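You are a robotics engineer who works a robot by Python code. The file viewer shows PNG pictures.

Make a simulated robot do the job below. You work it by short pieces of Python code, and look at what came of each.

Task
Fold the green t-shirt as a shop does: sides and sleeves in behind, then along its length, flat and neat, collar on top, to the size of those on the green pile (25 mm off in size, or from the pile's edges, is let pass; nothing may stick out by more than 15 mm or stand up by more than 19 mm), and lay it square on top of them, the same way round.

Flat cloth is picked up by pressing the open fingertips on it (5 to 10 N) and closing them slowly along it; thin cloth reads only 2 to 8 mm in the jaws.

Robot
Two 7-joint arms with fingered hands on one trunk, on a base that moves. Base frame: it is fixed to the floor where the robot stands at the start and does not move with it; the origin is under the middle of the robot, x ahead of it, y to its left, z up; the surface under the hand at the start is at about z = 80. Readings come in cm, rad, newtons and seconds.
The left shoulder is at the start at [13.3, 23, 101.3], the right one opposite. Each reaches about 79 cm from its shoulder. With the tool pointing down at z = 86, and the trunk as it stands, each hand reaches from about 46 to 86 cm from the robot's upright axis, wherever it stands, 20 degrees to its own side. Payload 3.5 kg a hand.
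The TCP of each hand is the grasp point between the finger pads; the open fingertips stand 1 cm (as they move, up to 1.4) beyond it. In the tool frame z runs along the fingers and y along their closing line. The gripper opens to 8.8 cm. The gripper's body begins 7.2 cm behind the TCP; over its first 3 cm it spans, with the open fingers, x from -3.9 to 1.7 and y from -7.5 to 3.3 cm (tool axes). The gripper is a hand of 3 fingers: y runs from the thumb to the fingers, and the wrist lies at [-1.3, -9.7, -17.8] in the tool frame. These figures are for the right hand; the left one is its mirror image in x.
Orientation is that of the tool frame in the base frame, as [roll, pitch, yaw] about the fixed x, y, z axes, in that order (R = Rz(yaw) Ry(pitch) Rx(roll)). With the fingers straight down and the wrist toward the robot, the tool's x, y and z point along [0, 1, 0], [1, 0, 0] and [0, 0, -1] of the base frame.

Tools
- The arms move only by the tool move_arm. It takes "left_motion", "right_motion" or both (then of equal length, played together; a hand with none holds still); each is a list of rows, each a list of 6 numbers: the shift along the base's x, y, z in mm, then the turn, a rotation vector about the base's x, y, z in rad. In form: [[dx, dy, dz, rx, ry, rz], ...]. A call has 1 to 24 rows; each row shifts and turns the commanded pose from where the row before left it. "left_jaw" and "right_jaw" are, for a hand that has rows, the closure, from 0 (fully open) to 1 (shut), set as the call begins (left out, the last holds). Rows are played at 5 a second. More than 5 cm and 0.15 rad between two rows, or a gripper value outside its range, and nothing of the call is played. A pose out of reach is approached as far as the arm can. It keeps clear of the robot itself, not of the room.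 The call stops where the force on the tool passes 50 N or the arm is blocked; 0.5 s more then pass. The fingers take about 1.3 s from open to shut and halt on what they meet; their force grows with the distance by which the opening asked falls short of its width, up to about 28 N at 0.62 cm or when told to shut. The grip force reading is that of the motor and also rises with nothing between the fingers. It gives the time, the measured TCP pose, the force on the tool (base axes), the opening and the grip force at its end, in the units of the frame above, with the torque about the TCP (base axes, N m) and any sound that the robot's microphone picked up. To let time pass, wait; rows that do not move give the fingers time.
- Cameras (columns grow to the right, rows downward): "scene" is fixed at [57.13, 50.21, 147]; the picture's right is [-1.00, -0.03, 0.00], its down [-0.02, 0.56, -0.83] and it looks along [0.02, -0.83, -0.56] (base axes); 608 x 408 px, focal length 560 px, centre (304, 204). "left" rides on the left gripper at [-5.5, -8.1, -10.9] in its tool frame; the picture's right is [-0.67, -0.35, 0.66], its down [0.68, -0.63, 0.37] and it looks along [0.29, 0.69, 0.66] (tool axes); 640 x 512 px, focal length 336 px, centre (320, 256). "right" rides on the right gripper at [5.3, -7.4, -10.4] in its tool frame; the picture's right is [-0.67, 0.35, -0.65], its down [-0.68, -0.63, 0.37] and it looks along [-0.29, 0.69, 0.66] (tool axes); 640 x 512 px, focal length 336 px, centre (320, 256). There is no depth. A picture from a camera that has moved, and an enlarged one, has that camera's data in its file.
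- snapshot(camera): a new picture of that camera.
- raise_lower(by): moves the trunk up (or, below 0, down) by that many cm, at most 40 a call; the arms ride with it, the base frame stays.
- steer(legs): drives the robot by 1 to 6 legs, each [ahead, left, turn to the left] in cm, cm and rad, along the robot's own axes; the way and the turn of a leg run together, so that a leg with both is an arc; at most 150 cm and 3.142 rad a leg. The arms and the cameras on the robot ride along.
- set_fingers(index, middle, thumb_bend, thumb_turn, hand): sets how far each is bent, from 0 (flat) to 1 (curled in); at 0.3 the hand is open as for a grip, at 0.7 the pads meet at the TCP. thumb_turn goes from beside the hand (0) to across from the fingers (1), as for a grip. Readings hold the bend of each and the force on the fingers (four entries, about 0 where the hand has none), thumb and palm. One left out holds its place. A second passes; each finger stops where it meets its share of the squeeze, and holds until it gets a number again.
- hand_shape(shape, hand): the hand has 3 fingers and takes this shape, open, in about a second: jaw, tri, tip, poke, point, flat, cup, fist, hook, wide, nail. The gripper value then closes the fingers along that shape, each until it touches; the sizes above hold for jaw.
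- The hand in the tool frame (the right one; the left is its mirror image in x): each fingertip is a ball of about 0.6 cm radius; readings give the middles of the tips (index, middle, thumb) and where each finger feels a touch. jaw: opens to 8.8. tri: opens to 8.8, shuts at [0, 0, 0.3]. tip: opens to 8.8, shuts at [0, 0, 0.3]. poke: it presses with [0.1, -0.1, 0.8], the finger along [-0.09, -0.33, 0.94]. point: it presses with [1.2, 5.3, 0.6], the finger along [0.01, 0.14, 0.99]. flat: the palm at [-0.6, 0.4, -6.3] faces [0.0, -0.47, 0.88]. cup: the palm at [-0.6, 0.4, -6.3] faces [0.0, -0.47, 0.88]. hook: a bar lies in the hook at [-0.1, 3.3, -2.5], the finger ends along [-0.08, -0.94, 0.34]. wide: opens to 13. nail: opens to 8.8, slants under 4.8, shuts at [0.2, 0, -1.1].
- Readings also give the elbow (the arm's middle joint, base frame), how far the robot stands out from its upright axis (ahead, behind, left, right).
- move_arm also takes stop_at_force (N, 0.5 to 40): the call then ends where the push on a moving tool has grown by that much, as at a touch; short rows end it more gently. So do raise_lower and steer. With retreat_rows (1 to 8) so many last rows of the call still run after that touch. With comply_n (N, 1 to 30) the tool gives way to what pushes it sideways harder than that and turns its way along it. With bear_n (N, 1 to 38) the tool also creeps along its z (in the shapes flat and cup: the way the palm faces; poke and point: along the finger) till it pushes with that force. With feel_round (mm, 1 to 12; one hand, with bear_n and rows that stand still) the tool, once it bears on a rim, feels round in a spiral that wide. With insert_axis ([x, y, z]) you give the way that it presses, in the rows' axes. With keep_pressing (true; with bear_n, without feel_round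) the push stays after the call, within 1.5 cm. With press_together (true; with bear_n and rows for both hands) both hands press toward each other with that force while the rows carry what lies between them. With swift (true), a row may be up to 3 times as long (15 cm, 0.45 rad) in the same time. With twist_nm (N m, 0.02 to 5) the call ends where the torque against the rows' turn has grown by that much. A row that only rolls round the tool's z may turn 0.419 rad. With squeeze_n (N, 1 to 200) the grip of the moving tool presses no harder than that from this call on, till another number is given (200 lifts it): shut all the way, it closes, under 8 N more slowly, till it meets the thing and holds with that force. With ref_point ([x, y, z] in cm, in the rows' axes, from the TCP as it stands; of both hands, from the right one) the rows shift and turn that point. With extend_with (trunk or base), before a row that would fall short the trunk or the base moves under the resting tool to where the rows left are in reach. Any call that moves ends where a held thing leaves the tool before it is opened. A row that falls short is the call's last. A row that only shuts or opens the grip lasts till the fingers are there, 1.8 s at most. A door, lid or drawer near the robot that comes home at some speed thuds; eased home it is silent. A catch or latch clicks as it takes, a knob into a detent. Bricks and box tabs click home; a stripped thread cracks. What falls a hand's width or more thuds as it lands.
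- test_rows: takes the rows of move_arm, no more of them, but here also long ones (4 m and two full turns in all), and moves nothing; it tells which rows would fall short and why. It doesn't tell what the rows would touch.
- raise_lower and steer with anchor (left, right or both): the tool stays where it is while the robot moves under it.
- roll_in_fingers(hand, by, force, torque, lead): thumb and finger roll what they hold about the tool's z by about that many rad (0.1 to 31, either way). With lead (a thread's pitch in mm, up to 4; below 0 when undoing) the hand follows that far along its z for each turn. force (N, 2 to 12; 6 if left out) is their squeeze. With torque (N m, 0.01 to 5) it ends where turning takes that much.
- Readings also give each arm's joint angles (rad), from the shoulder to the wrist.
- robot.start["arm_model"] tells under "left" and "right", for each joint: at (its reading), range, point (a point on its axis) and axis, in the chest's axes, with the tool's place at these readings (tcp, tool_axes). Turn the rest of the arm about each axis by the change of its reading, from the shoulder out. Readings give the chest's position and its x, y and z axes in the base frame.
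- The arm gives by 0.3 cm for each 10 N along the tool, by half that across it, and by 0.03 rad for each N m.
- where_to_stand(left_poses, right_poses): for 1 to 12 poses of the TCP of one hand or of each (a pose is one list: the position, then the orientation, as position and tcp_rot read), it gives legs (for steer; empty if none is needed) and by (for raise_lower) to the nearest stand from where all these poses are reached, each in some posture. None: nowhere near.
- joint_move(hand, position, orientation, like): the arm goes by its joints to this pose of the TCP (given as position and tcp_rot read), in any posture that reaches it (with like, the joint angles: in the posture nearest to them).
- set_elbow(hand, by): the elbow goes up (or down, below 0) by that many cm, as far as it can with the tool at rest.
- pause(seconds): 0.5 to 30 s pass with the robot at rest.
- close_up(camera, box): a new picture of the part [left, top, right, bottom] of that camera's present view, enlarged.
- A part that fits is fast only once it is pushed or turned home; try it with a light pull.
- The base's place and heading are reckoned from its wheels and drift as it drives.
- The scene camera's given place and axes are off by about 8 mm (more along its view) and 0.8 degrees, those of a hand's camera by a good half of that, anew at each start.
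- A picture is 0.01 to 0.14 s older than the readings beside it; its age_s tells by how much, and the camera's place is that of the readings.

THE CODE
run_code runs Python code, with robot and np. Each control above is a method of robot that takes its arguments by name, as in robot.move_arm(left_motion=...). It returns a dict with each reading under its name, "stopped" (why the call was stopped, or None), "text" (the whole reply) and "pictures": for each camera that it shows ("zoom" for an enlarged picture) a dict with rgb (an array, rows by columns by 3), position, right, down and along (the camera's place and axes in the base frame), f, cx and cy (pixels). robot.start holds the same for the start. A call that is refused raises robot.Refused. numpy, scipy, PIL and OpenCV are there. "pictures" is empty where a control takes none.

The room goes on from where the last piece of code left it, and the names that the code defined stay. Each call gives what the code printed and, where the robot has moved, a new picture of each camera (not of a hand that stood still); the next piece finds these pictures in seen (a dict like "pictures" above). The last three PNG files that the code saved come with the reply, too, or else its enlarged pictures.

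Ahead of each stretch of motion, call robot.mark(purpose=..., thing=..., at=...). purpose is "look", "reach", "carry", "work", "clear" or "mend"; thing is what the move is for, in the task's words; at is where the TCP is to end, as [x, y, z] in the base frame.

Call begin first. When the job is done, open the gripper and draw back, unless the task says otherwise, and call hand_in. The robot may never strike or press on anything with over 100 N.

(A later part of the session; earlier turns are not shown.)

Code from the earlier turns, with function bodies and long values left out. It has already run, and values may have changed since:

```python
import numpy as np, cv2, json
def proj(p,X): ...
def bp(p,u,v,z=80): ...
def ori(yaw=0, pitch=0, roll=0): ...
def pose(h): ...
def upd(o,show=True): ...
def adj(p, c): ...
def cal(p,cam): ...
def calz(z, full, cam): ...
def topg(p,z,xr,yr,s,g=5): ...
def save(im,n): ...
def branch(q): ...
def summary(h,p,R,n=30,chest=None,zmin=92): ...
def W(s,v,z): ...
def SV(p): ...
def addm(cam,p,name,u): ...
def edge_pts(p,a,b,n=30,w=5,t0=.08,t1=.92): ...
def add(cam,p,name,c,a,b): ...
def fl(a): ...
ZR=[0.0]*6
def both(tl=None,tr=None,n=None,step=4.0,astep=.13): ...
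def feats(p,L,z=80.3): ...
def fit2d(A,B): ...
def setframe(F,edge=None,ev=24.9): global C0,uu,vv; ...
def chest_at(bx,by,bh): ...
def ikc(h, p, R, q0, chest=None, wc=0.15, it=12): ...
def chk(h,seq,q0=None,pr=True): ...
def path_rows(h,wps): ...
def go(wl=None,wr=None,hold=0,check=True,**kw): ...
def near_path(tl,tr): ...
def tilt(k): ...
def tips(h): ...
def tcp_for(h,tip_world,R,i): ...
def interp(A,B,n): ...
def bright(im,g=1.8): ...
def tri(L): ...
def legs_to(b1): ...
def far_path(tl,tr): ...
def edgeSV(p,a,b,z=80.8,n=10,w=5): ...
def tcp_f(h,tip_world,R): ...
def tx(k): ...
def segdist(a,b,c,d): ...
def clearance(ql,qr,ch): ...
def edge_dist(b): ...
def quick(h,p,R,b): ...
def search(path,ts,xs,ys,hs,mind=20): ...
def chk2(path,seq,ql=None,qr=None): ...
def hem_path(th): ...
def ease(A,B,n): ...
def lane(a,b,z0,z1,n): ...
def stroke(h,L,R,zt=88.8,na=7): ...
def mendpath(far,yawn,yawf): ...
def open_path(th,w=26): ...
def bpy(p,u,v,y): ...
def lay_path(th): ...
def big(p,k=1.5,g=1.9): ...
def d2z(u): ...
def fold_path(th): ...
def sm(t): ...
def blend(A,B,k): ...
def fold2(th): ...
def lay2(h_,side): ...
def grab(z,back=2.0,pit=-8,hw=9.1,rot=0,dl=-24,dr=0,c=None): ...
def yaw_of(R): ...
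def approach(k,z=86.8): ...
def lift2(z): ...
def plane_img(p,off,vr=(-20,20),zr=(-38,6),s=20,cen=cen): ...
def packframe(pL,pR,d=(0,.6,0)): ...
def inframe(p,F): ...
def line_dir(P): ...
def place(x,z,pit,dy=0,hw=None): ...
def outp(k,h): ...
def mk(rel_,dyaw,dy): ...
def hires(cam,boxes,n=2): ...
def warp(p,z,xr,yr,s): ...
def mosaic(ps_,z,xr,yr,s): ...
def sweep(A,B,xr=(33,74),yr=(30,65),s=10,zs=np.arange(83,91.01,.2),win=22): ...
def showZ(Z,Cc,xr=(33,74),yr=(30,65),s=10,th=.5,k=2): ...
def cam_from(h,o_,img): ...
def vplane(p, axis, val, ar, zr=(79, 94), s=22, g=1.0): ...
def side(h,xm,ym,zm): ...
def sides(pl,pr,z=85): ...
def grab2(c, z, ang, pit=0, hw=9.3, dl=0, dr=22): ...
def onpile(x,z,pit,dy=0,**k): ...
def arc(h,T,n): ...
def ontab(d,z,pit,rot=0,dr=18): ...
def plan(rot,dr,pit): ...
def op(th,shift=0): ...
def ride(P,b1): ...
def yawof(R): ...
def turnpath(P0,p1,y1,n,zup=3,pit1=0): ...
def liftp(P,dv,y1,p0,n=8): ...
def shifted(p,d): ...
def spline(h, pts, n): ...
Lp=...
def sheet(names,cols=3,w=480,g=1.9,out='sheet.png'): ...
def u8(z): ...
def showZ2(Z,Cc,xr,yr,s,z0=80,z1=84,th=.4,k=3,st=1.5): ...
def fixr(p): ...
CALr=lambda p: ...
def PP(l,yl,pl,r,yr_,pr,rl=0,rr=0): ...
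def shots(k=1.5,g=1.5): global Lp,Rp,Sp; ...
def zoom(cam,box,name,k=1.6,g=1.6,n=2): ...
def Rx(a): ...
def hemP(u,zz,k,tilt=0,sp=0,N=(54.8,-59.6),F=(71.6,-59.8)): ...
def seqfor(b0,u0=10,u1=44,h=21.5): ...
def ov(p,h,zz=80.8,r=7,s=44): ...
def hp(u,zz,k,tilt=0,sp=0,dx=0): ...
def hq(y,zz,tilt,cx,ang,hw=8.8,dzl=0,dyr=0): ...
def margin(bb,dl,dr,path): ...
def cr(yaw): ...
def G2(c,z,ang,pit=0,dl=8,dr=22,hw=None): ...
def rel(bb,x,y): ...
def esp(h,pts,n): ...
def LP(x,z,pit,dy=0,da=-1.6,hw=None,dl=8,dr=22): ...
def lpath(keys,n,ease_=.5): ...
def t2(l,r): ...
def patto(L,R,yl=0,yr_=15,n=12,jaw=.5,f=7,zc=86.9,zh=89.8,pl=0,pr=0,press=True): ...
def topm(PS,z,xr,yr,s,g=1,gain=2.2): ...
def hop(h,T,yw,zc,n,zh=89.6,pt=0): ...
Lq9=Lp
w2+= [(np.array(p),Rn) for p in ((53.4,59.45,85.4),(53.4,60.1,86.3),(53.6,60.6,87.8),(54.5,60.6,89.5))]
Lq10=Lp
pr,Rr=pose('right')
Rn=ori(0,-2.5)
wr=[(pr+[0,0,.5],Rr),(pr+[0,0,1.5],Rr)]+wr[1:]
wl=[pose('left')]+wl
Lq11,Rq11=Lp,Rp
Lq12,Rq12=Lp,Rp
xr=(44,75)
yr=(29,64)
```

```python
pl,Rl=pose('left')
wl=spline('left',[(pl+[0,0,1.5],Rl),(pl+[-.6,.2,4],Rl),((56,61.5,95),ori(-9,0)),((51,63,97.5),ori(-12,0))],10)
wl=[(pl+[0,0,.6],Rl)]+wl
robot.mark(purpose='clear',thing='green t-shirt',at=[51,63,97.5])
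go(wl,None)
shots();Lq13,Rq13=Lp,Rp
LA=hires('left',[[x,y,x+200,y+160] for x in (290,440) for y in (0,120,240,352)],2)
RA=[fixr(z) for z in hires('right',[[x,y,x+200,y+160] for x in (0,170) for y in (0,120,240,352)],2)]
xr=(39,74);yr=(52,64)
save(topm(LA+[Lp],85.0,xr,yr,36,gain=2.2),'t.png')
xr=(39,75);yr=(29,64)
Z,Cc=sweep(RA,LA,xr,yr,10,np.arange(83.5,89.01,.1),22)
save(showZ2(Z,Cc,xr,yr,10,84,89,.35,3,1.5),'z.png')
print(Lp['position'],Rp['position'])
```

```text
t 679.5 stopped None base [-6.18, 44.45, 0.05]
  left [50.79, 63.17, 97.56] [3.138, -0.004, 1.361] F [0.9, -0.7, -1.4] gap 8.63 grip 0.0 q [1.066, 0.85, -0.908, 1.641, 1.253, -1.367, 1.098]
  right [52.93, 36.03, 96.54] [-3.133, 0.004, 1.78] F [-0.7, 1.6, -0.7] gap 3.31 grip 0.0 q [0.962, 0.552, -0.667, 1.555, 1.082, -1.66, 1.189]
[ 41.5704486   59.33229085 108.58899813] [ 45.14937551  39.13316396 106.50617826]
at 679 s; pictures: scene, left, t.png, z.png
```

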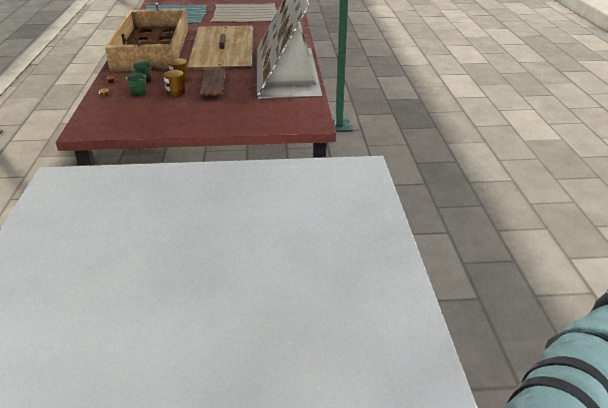

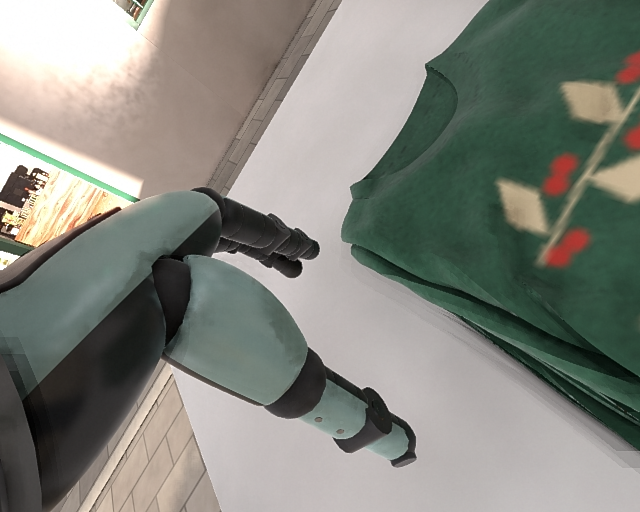

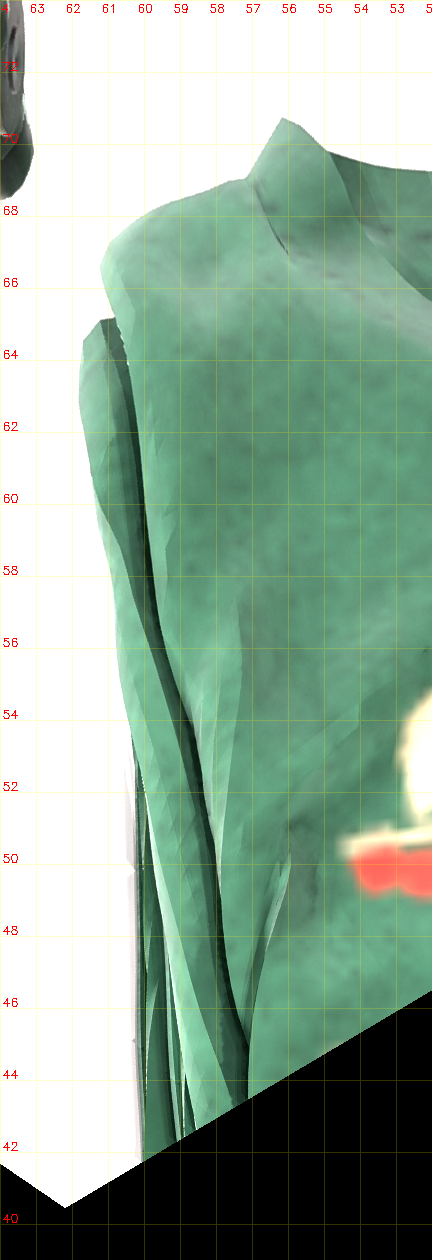

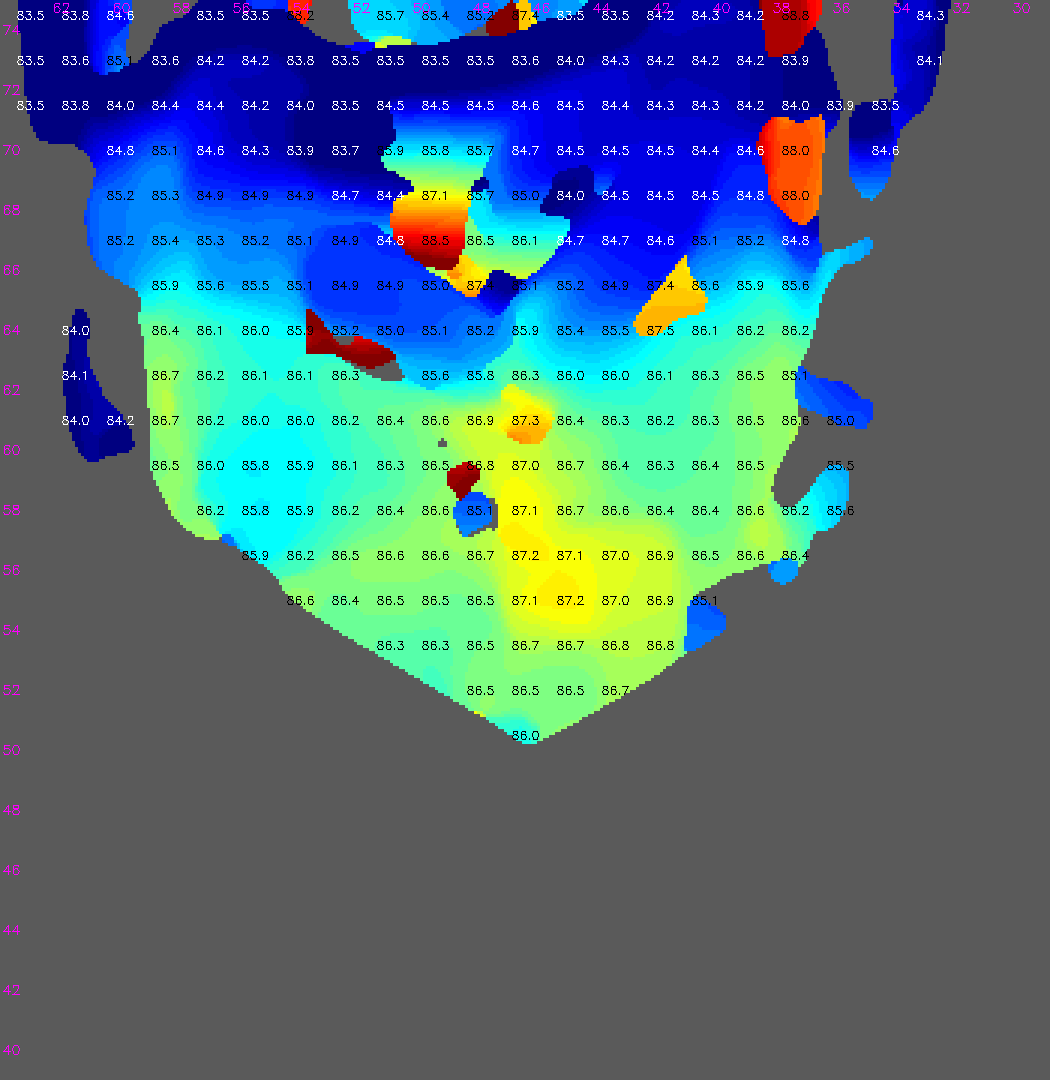

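```python
for yw,pt in ((-78,38),(-70,38),(-60,38),(-78,30)):
    Rn=ori(yw,pt);n_=np.array([np.cos(np.radians(yw)),np.sin(np.radians(yw)),0]);E=np.array([53,58.5,0])
    wl=spline('left',[((52,63,93),ori(yw*.6,pt*.55)),(E-1.2*n_+[0,0,89],Rn),(E+.5*n_+[0,0,86.9],Rn),(E+2.3*n_+[0,0,86.8],Rn)],14)
    print(yw,pt,robot.test_rows(left_motion=path_rows('left',wl))['text'][:260].split('\n')[0])
    chk2(None,[(dict(left=w,right=pose('right')),(-6.18,44.45,0.05)) for w in wl[3::5]])
```

```text
-78 38 left hand would fall short: row 13 (row 13: the arm is stretched; short by 2.4 cm and 0.0 rad; the last pose is in reach with the trunk moved by -10.0 cm; with extend_with the robot looks for a place from which the rows are in reach)
 [-6.18 44.45  0.05] L err 0.0 m 0.96 [ 0.9  0.9 -0.9  1.6  1.3 -0.8  0.4] ez 110 | R err 0.0 m 0.97 [ 1.   0.6 -0.7  1.5  1.1 -1.6  1.2] ez 108 | clear 27
 [-6.18 44.45  0.05] L err 0.0 m 0.64 [ 0.8  0.7 -0.6  1.1  2.2 -1.  -1. ] ez 105 | R err 0.0 m 0.98 [ 1.   0.6 -0.7  1.5  1.1 -1.6  1.2] ez 108 | clear 27
 [-6.18 44.45  0.05] L err 1.0 m 0.03 [ 1.1  0.3 -0.7  0.2  2.8 -1.5 -1.5] ez 108 | R err 0.0 m 0.98 [ 1.   0.6 -0.8  1.5  1.1 -1.6  1.2] ez 109 | clear 22
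-70 38 every row is in reach
 [-6.18 44.45  0.05] L err 0.0 m 0.94 [ 0.9  0.9 -0.9  1.6  1.2 -0.8  0.5] ez 110 | R err 0.0 m 0.97 [ 1.   0.6 -0.7  1.5  1.1 -1.6  1.2] ez 108 | clear 27
 [-6.18 44.45  0.05] L err 0.0 m 0.68 [ 0.8  0.7 -0.7  1.2  2.2 -0.8 -0.9] ez 105 | R err 0.0 m 0.98 [ 1.   0.6 -0.7  1.5  1.1 -1.6  1.2] ez 108 | clear 26
 [-6.18 44.45  0.05] L err 0.0 m 0.45 [ 0.9  0.3 -0.2  0.5  2.2 -1.4 -1.4] ez 104 | R err 0.0 m 0.98 [ 1.   0.6 -0.8  1.5  1.1 -1.6  1.2] ez 109 | clear 23
-60 38 every row is in reach
 [-6.18 44.45  0.05] L err 0.0 m 0.91 [ 0.9  0.9 -0.9  1.6  1.1 -0.8  0.6] ez 110 | R err 0.0 m 0.97 [ 1.   0.6 -0.7  1.5  1.1 -1.6  1.2] ez 108 | clear 27
 [-6.18 44.45  0.05] L err 0.0 m 0.87 [ 0.7  0.8 -0.7  1.3  2.  -0.6 -0.8] ez 105 | R err 0.0 m 0.98 [ 1.   0.6 -0.7  1.5  1.1 -1.6  1.2] ez 108 | clear 26
 [-6.18 44.45  0.05] L err 0.0 m 0.69 [ 0.8  0.3 -0.3  0.8  2.2 -1.  -1.3] ez 101 | R err 0.0 m 0.98 [ 1.   0.6 -0.8  1.5  1.1 -1.6  1.2] ez 109 | clear 23
-78 30 left hand would fall short: row 14 (row 14: the arm is stretched; short by 1.1 cm and 0.0 rad; the last pose is in reach with the trunk moved by -10.0 cm; with extend_with the robot looks for a place from which the rows are in reach)
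 [-6.18 44.45  0.05] L err 0.0 m 0.98 [ 0.9  0.9 -0.9  1.5  1.4 -0.9  0.4] ez 111 | R err 0.0 m 0.97 [ 1.   0.6 -0.7  1.5  1.1 -1.6  1.2] ez 108 | clear 27
 [-6.18 44.45  0.05] L err 0.0 m 0.72 [ 0.9  0.7 -0.7  1.1  2.1 -1.  -0.8] ez 106 | R err 0.0 m 0.98 [ 1.   0.6 -0.7  1.5  1.1 -1.6  1.2] ez 108 | clear 26
 [-6.18 44.45  0.05] L err 0.3 m 0.16 [ 1.1  0.3 -0.7  0.2  2.6 -1.5 -1.4] ez 109 | R err 0.0 m 0.98 [ 1.   0.6 -0.8  1.5  1.1 -1.6  1.2] ez 109 | clear 22
at 679 s; pictures: scene
```

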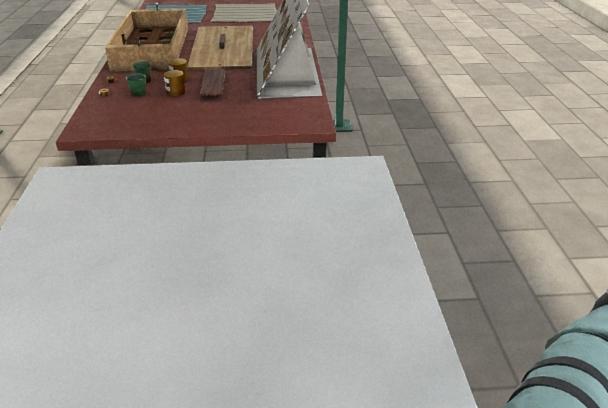

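```python
RS=ori(-66,38);NS=np.array([np.cos(np.radians(-66)),np.sin(np.radians(-66)),0])
wl=spline('left',[((51.5,62,93),ori(-42,21)),((52.4,59.2,89.3),ori(-63,36)),((52.7,58.2,87.8),RS)],11)
robot.mark(purpose='reach',thing='green t-shirt',at=[52.7,58.2,87.8])
go(wl,None,left_jaw=.70)
print(tips('left').round(2))
shots();Lq14=Lp
save(big(Lp,1.6,2.0),'l.png');print(Lp['position'])
```

```text
t 682.2 stopped None base [-6.18, 44.45, 0.05]
  left [52.7, 58.14, 87.8] [2.475, 0.0, 0.415] F [3.2, -3.4, -0.7] gap 2.64 grip 0.0 q [0.787, 0.463, -0.48, 0.857, 2.393, -1.127, -1.286]
  right [52.93, 36.02, 96.56] [-3.135, 0.004, 1.78] F [0.6, 1.7, 0.0] gap 3.31 grip 0.1 q [0.962, 0.552, -0.667, 1.557, 1.082, -1.66, 1.19]
[[52.94 56.39 88.83]
 [54.26 57.03 88.69]
 [52.13 59.52 86.45]]
[42.10405525 67.91759628 91.43620625]
at 682 s; pictures: scene, left, l.png
```

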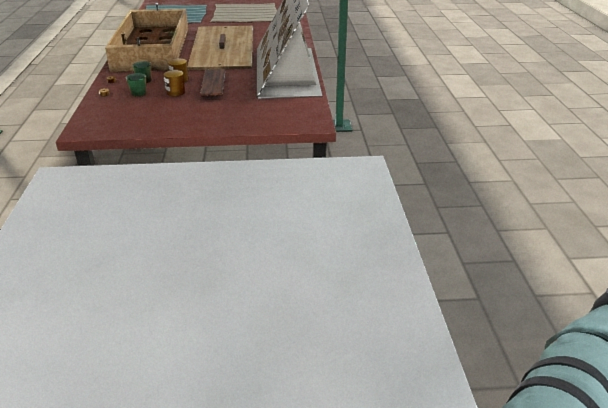

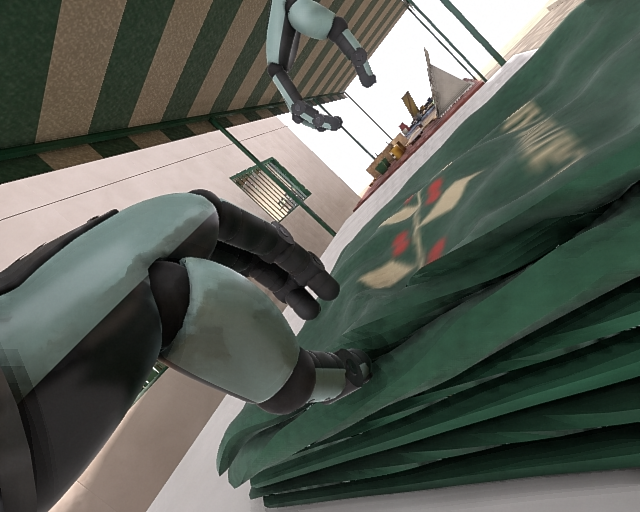

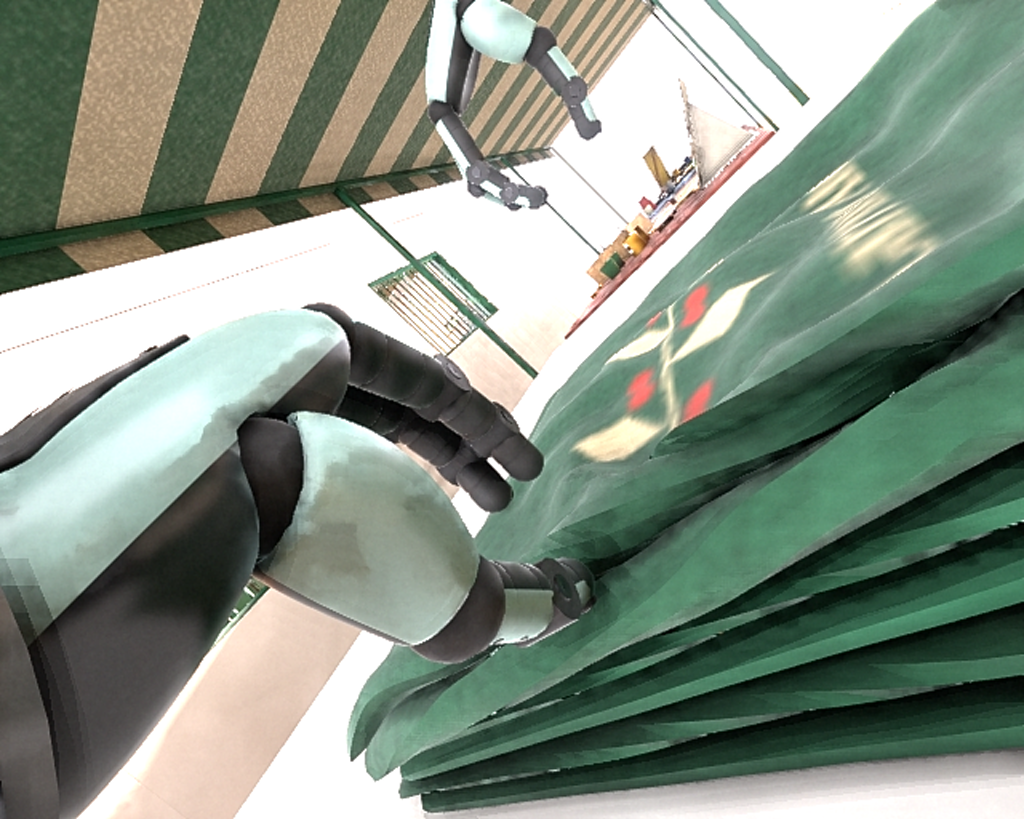

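```python
def sidem(PS,y0,sl,xr,zr,s,gain=2.6):
    X,Z=np.meshgrid(xr[1]-np.arange(int((xr[1]-xr[0])*s))/s,zr[1]-np.arange(int((zr[1]-zr[0])*s))/s)
    Y=y0+sl*(X-52);out=None
    for p in PS:
        uv,d=proj(p,np.stack([X,Y,Z],-1));H_,W_=p['rgb'].shape[:2]
        m=(d>0)&(uv[...,0]>1)&(uv[...,0]<W_-2)&(uv[...,1]>1)&(uv[...,1]<H_-2)
        im=cv2.remap(p['rgb'].astype(np.float32),uv[...,0].astype(np.float32),uv[...,1].astype(np.float32),cv2.INTER_LINEAR)
        if out is None: out=np.zeros_like(im);done=np.zeros(m.shape,bool)
        out[m&~done]=im[m&~done];done|=m
    im=np.clip(out*gain,0,255).astype(np.uint8);o=im.copy()
    for z in range(int(np.ceil(zr[0])),int(zr[1])+1): cv2.line(o,(0,int((zr[1]-z)*s)),(im.shape[1],int((zr[1]-z)*s)),(255,255,0),1)
    for x in range(int(np.ceil(xr[0])),int(xr[1])+1,2): cv2.line(o,(int((xr[1]-x)*s),0),(int((xr[1]-x)*s),im.shape[0]),(255,255,0),1)
    im=(im*.78+o*.22).astype(np.uint8)
    for z in range(int(np.ceil(zr[0])),int(zr[1])+1): cv2.putText(im,str(z),(2,int((zr[1]-z)*s)-2),0,.4,(255,0,0),1)
    for x in range(int(np.ceil(xr[0])),int(xr[1])+1,2): cv2.putText(im,str(x),(int((xr[1]-x)*s)-7,12),0,.4,(255,0,0),1)
    return im
LS=hires('left',[[280,280,480,440],[440,160,640,320],[440,300,640,460],[200,352,400,512]],3)
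a=sidem(LS+[Lp],58.3,.17,(39,69),(82,89.5),44,3);b=sidem(LS+[Lp],60.0,.14,(39,69),(79.5,88),44,3)
save(np.vstack([a,b]),'s.png')
save(cv2.resize(bright(LS[0]['rgb'].astype(np.uint8),3),None,fx=1.6,fy=1.6),'a.png')
```

```text
at 682 s; pictures: s.png, a.png
```

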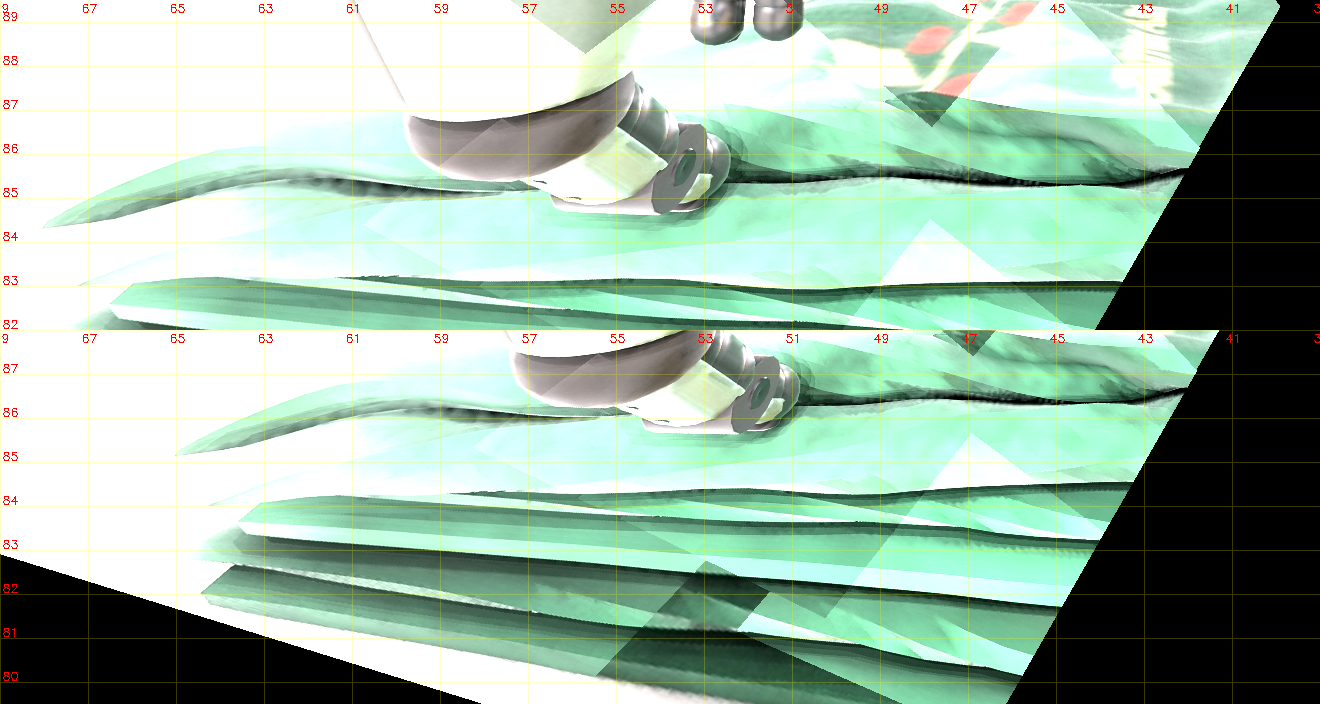

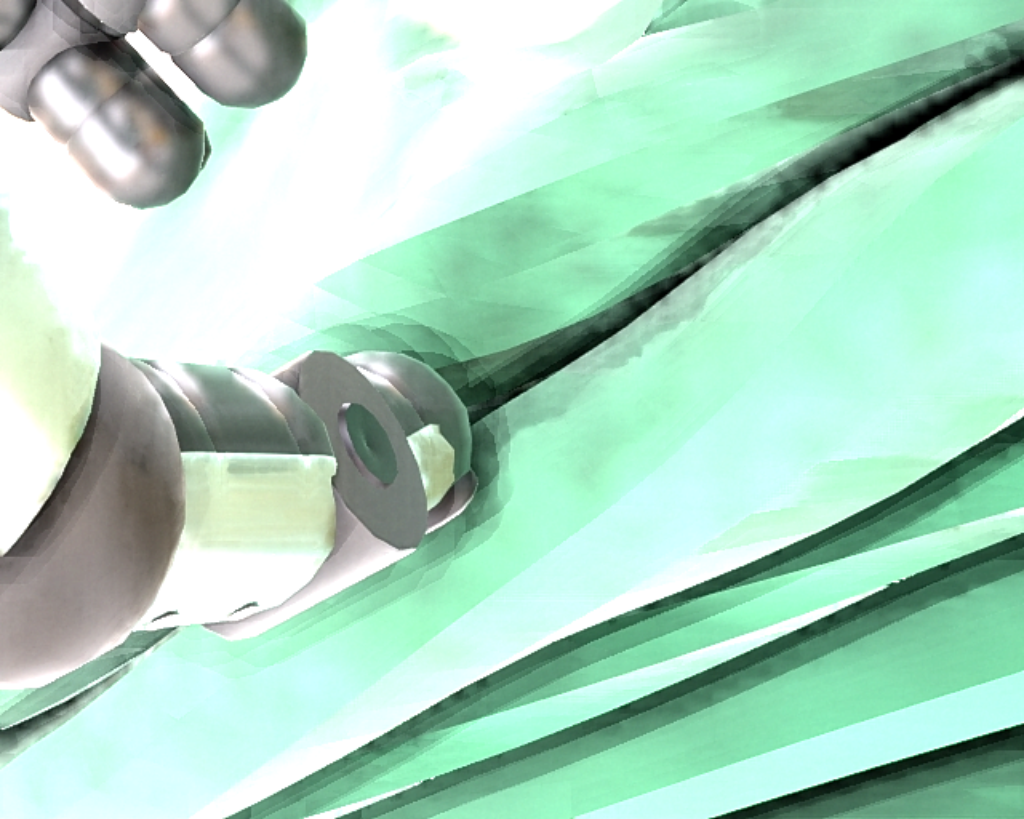

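```python
wl=[(np.array(p),RS) for p in ((52.7,58.1,87.2),(52.72,57.95,86.7),(52.8,57.5,86.58),(52.92,56.9,86.58),(53.04,56.3,86.58),(53.1,55.9,86.6))]
robot.mark(purpose='reach',thing='green t-shirt',at=[53.1,55.9,86.6])
go(wl,None,stop_at_force=10)
print(tips('left').round(2))
shots();Lq15=Lp
save(big(Lp,1.6,2.0),'l.png');zoom('left',[270,260,470,420],'a.png',1.6,1.7,3);None
```

```text
t 683.9 stopped None base [-6.18, 44.45, 0.05]
  left [53.18, 55.88, 86.55] [2.485, -0.003, 0.416] F [-1.5, 1.6, 0.6] gap 2.7 grip 0.1 q [0.815, 0.398, -0.482, 0.785, 2.361, -1.107, -1.325]
  right [52.95, 36.01, 96.54] [-3.133, 0.004, 1.78] F [0.6, 1.4, 0.2] gap 3.31 grip 0.0 q [0.962, 0.552, -0.667, 1.555, 1.082, -1.66, 1.19]
[[53.43 54.12 87.56]
 [54.74 54.76 87.42]
 [52.61 57.28 85.21]]
at 684 s; pictures: scene, left, l.png, a.png
```

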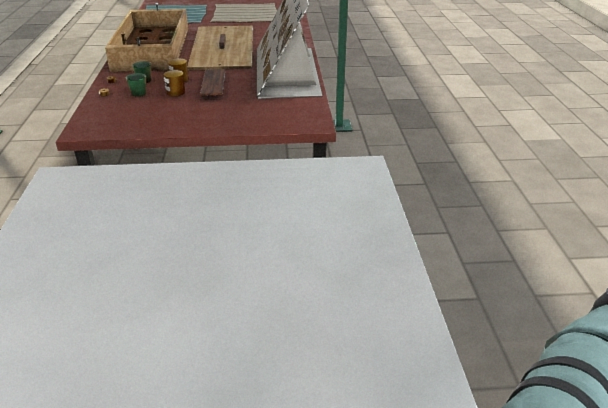

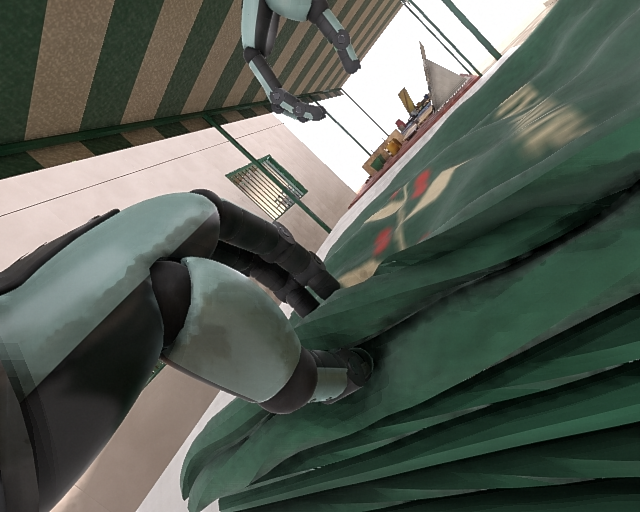

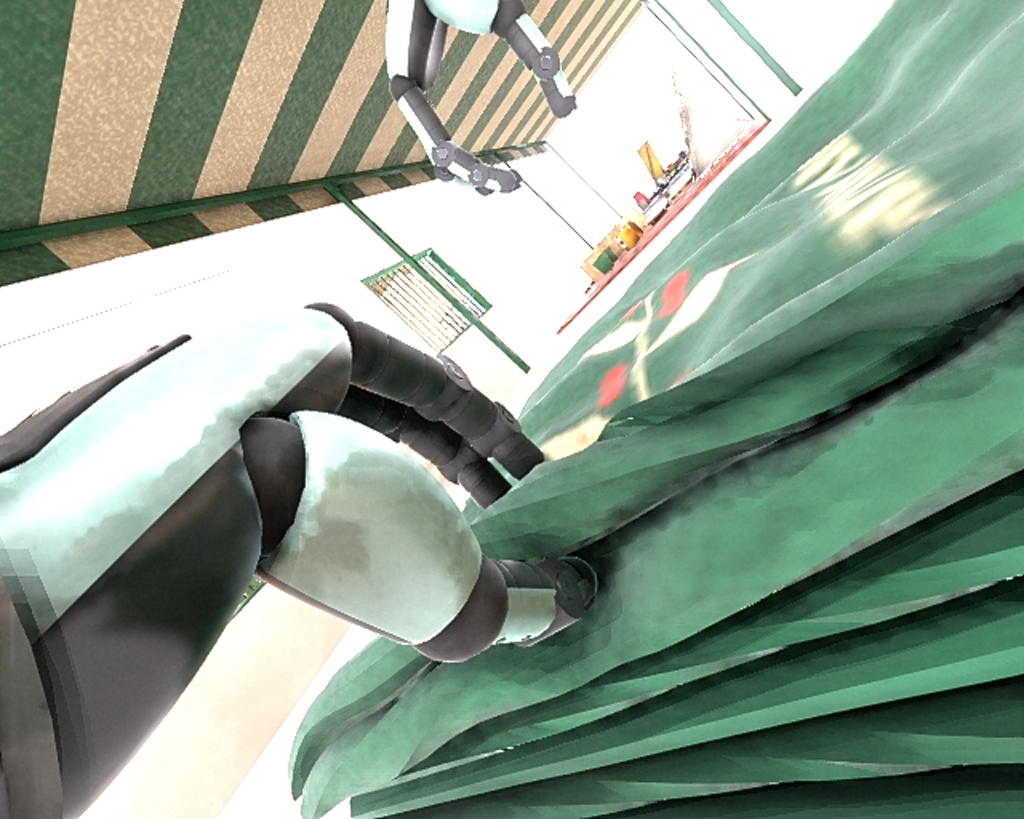

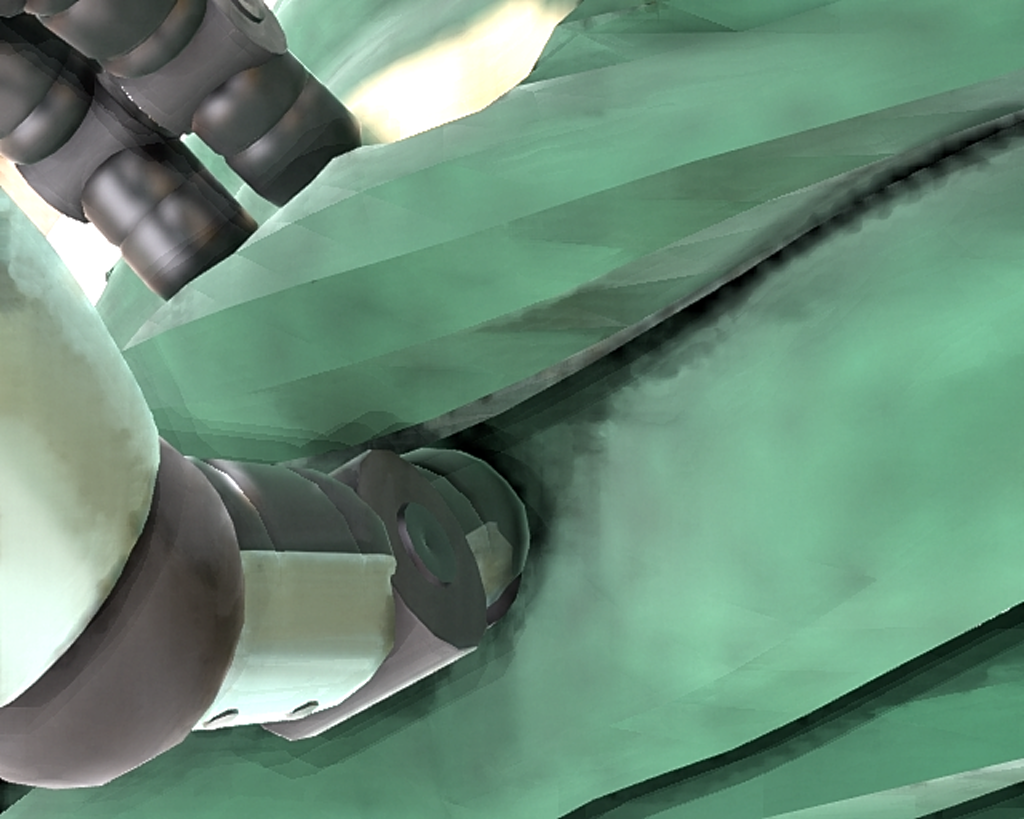

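```python
robot.mark(purpose='work',thing='green t-shirt',at=[53.1,56.3,86.9])
r=upd(robot.move_arm(left_motion=[[-.2,1,.9,0,0,0]]*4+[ZR]*2,left_jaw=1,squeeze_n=12))
print(tips('left').round(2))
shots();Lq16,Rq16=Lp,Rp
save(big(Lp,1.6,2.0),'l.png');zoom('left',[270,260,470,420],'a.png',1.6,1.7,3);None
```

```text
t 685.5 stopped None base [-6.18, 44.45, 0.05]
  left [53.06, 56.34, 86.89] [2.484, -0.001, 0.415] F [-1.2, 0.3, -0.6] gap 0.0 grip 4.7 q [0.806, 0.414, -0.48, 0.81, 2.361, -1.107, -1.309]
  right [52.95, 36.0, 96.54] [-3.133, 0.004, 1.78] F [0.5, 1.3, -0.2] gap 3.31 grip 0.1 q [0.962, 0.552, -0.667, 1.555, 1.082, -1.66, 1.19]
[[52.73 55.52 86.89]
 [54.24 56.22 86.64]
 [52.85 56.82 85.89]]
at 686 s; pictures: scene, left, l.png, a.png
```

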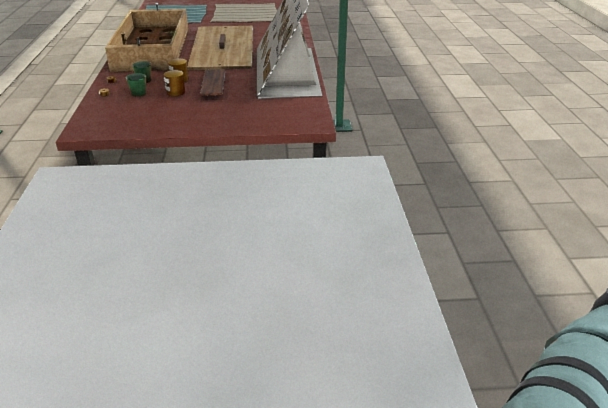

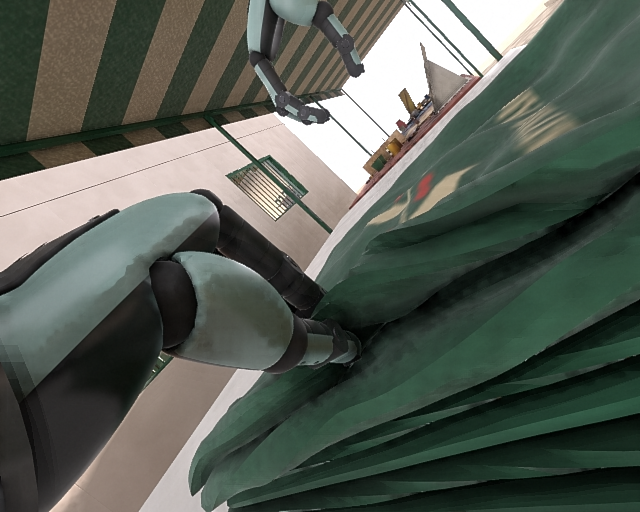

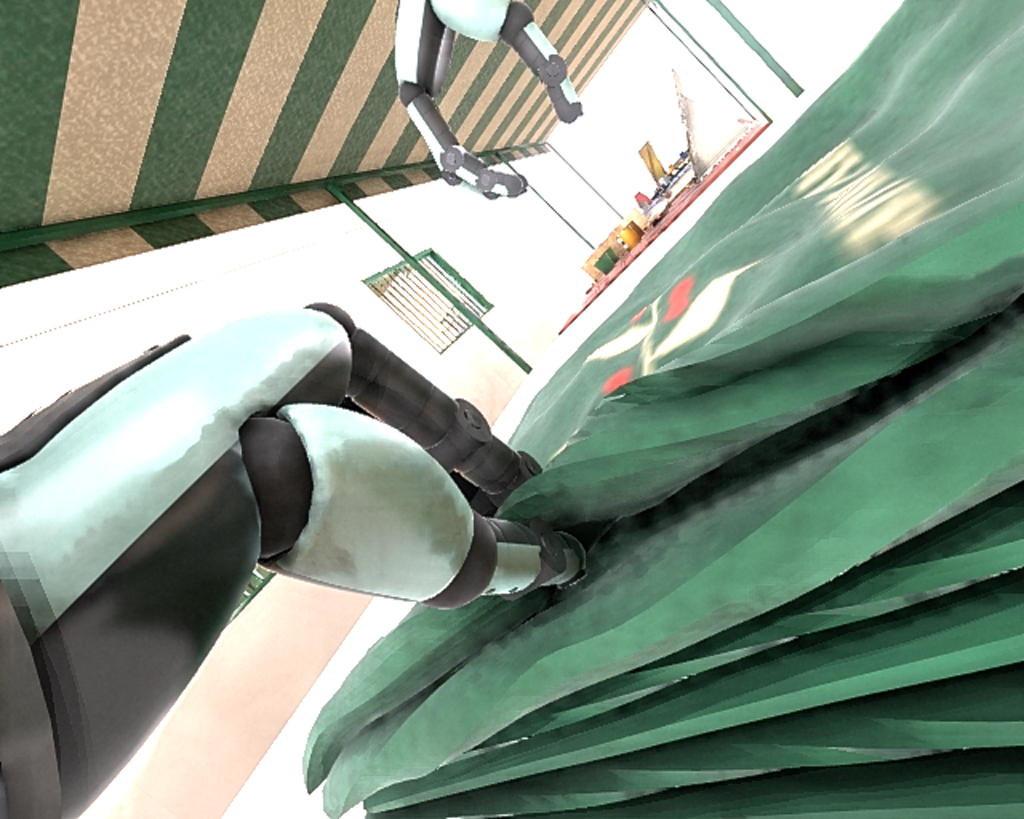

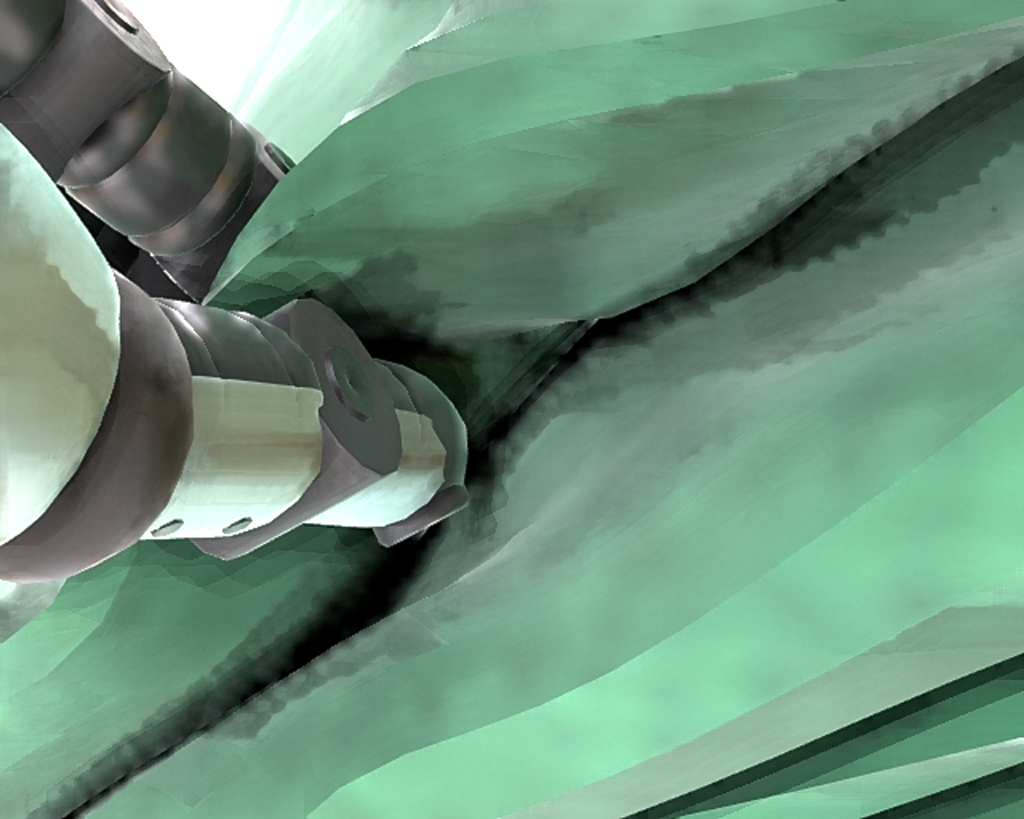

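```python
robot.mark(purpose='work',thing='green t-shirt',at=[52.8,58.5,87.0])
r=upd(robot.move_arm(left_motion=[[-.5,3.7,.2,0,0,0]]*6))
print(tips('left').round(2))
shots();Lq17,Rq17=Lp,Rp
xr=(44,75);yr=(29,64)
save(np.hstack([topm([Rq13],86,xr,yr,20,gain=2.4),topm([Rq17],86,xr,yr,20,gain=2.4)]),'b.png')
save(big(Lp,1.6,2.0),'l.png')
```

```text
t 687.7 stopped None base [-6.18, 44.45, 0.05]
  left [52.76, 58.51, 86.98] [2.484, -0.003, 0.416] F [-0.7, -1.2, -0.9] gap 0.0 grip 11.9 q [0.791, 0.447, -0.459, 0.815, 2.384, -1.154, -1.304]
  right [52.95, 36.0, 96.54] [-3.133, 0.004, 1.78] F [0.5, 1.7, -0.3] gap 3.31 grip 0.1 q [0.962, 0.552, -0.667, 1.555, 1.082, -1.66, 1.189]
[[52.93 57.98 86.94]
 [53.96 58.52 86.73]
 [52.62 59.   86.15]]
at 688 s; pictures: scene, left, b.png, l.png
```

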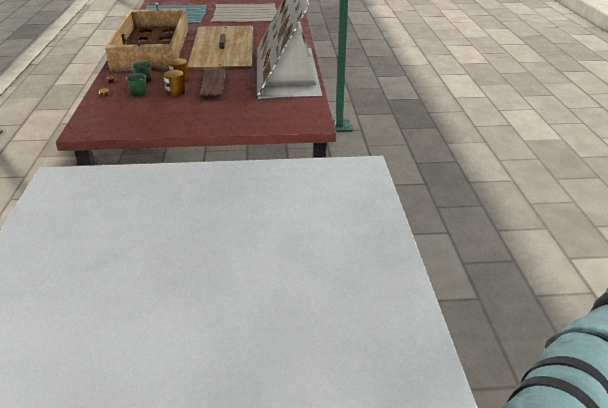

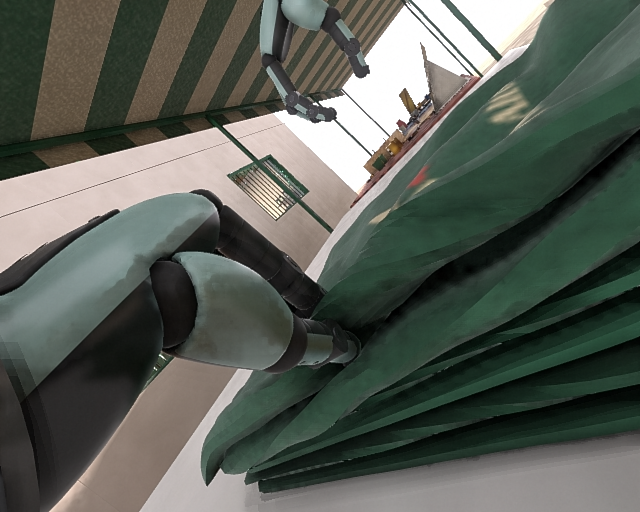

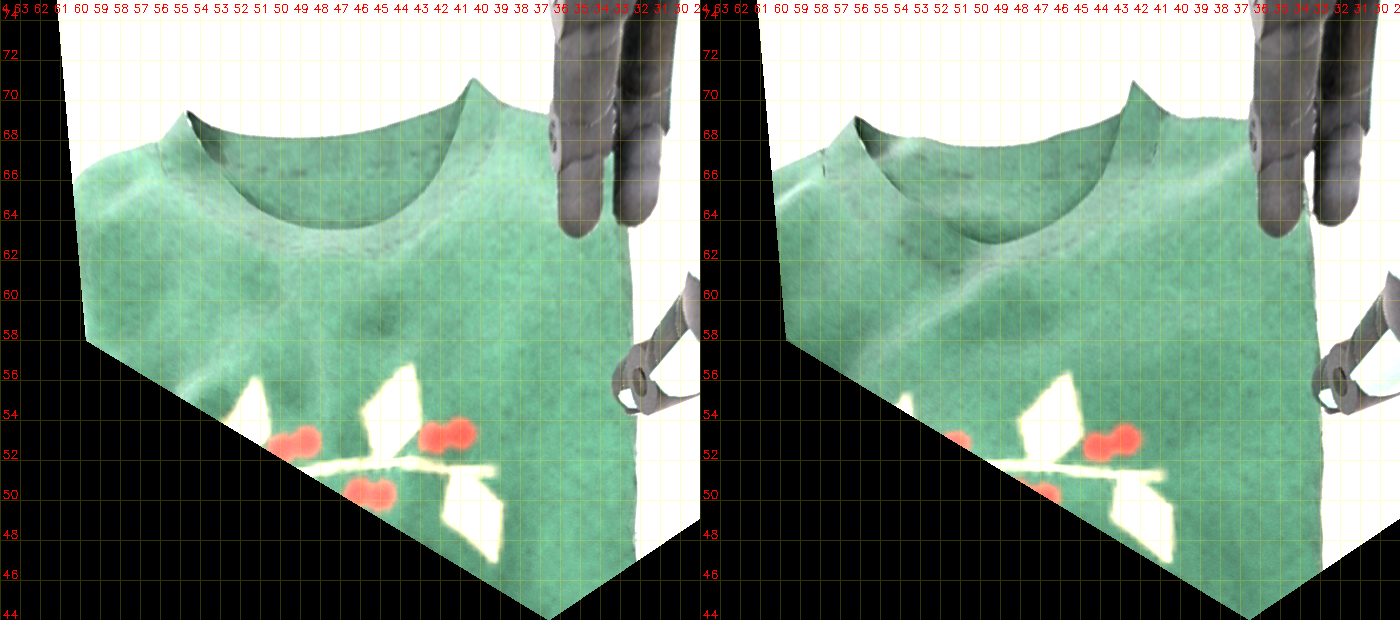

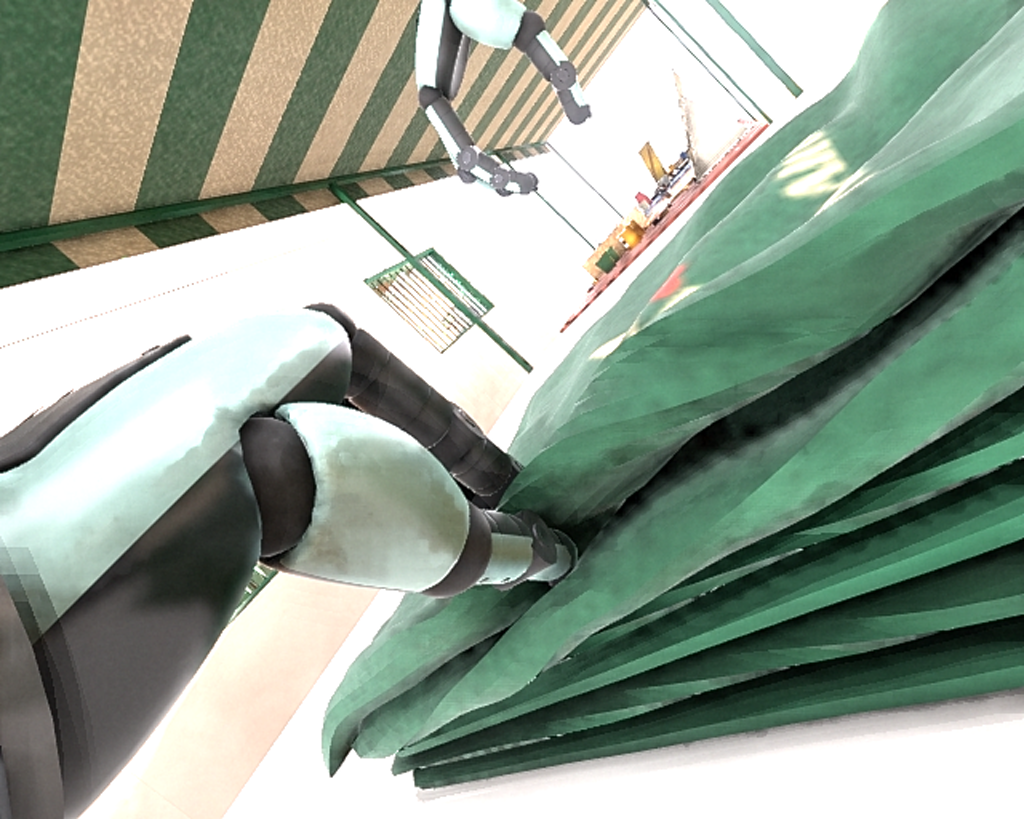

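```python
for nm,p,pts in (('before',Lq14,{'sh':(352,758),'hem':(376,779),'pile':(402,797),'pile2':(424,810)}),('now',Lq17,{'sh':(331,775),'hem':(357,750),'pile':(395,772),'pile2':(417,786)})):
    for k,(u,v) in pts.items():
        print(nm,k,[bp(p,u/1.6,v/1.6,z).round(1).tolist() for z in ((84,84.5,85) if k in('sh','hem') else (81.5,82.5,83.5))])
for nm,p in (('before',Lq14),('now',Lq17)):
    for X in ((66.5,61.2,84.8),(66.5,62.7,84.8),(64.6,61.7,84.3),(63,61.8,84.5)):
        print(nm,X,(proj(p,X)[0]*1.6).round())
zoom('left',[170,360,360,512],'a.png',1.6,2.0,3);zoom('right',[0,0,230,184],'b.png',1.6,2.0,3);None
```

```text
before sh [[69.5, 60.5, 84.0], [67.6, 61.0, 84.5], [65.8, 61.5, 85.0]]
before hem [[65.0, 61.8, 84.0], [63.5, 62.2, 84.5], [61.9, 62.6, 85.0]]
before pile [[68.4, 60.8, 81.5], [65.7, 61.5, 82.5], [63.1, 62.2, 83.5]]
before pile2 [[65.6, 61.4, 81.5], [63.2, 62.1, 82.5], [60.9, 62.7, 83.5]]
now sh [[68.0, 62.3, 84.0], [66.1, 62.7, 84.5], [64.2, 63.1, 85.0]]
now hem [[66.6, 61.4, 84.0], [64.8, 61.9, 84.5], [63.0, 62.4, 85.0]]
now pile [[68.4, 60.6, 81.5], [65.6, 61.5, 82.5], [62.7, 62.3, 83.5]]
now pile2 [[65.4, 61.4, 81.5], [62.9, 62.2, 82.5], [60.4, 62.9, 83.5]]
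before (66.5, 61.2, 84.8) [354. 755.]
before (66.5, 62.7, 84.8) [330. 795.]
before (64.6, 61.7, 84.3) [376. 771.]
before (63, 61.8, 84.5) [388. 766.]
now (66.5, 61.2, 84.8) [346. 732.]
now (66.5, 62.7, 84.8) [321. 771.]
now (64.6, 61.7, 84.3) [366. 747.]
now (63, 61.8, 84.5) [378. 741.]
at 688 s; pictures: a.png, b.png
```

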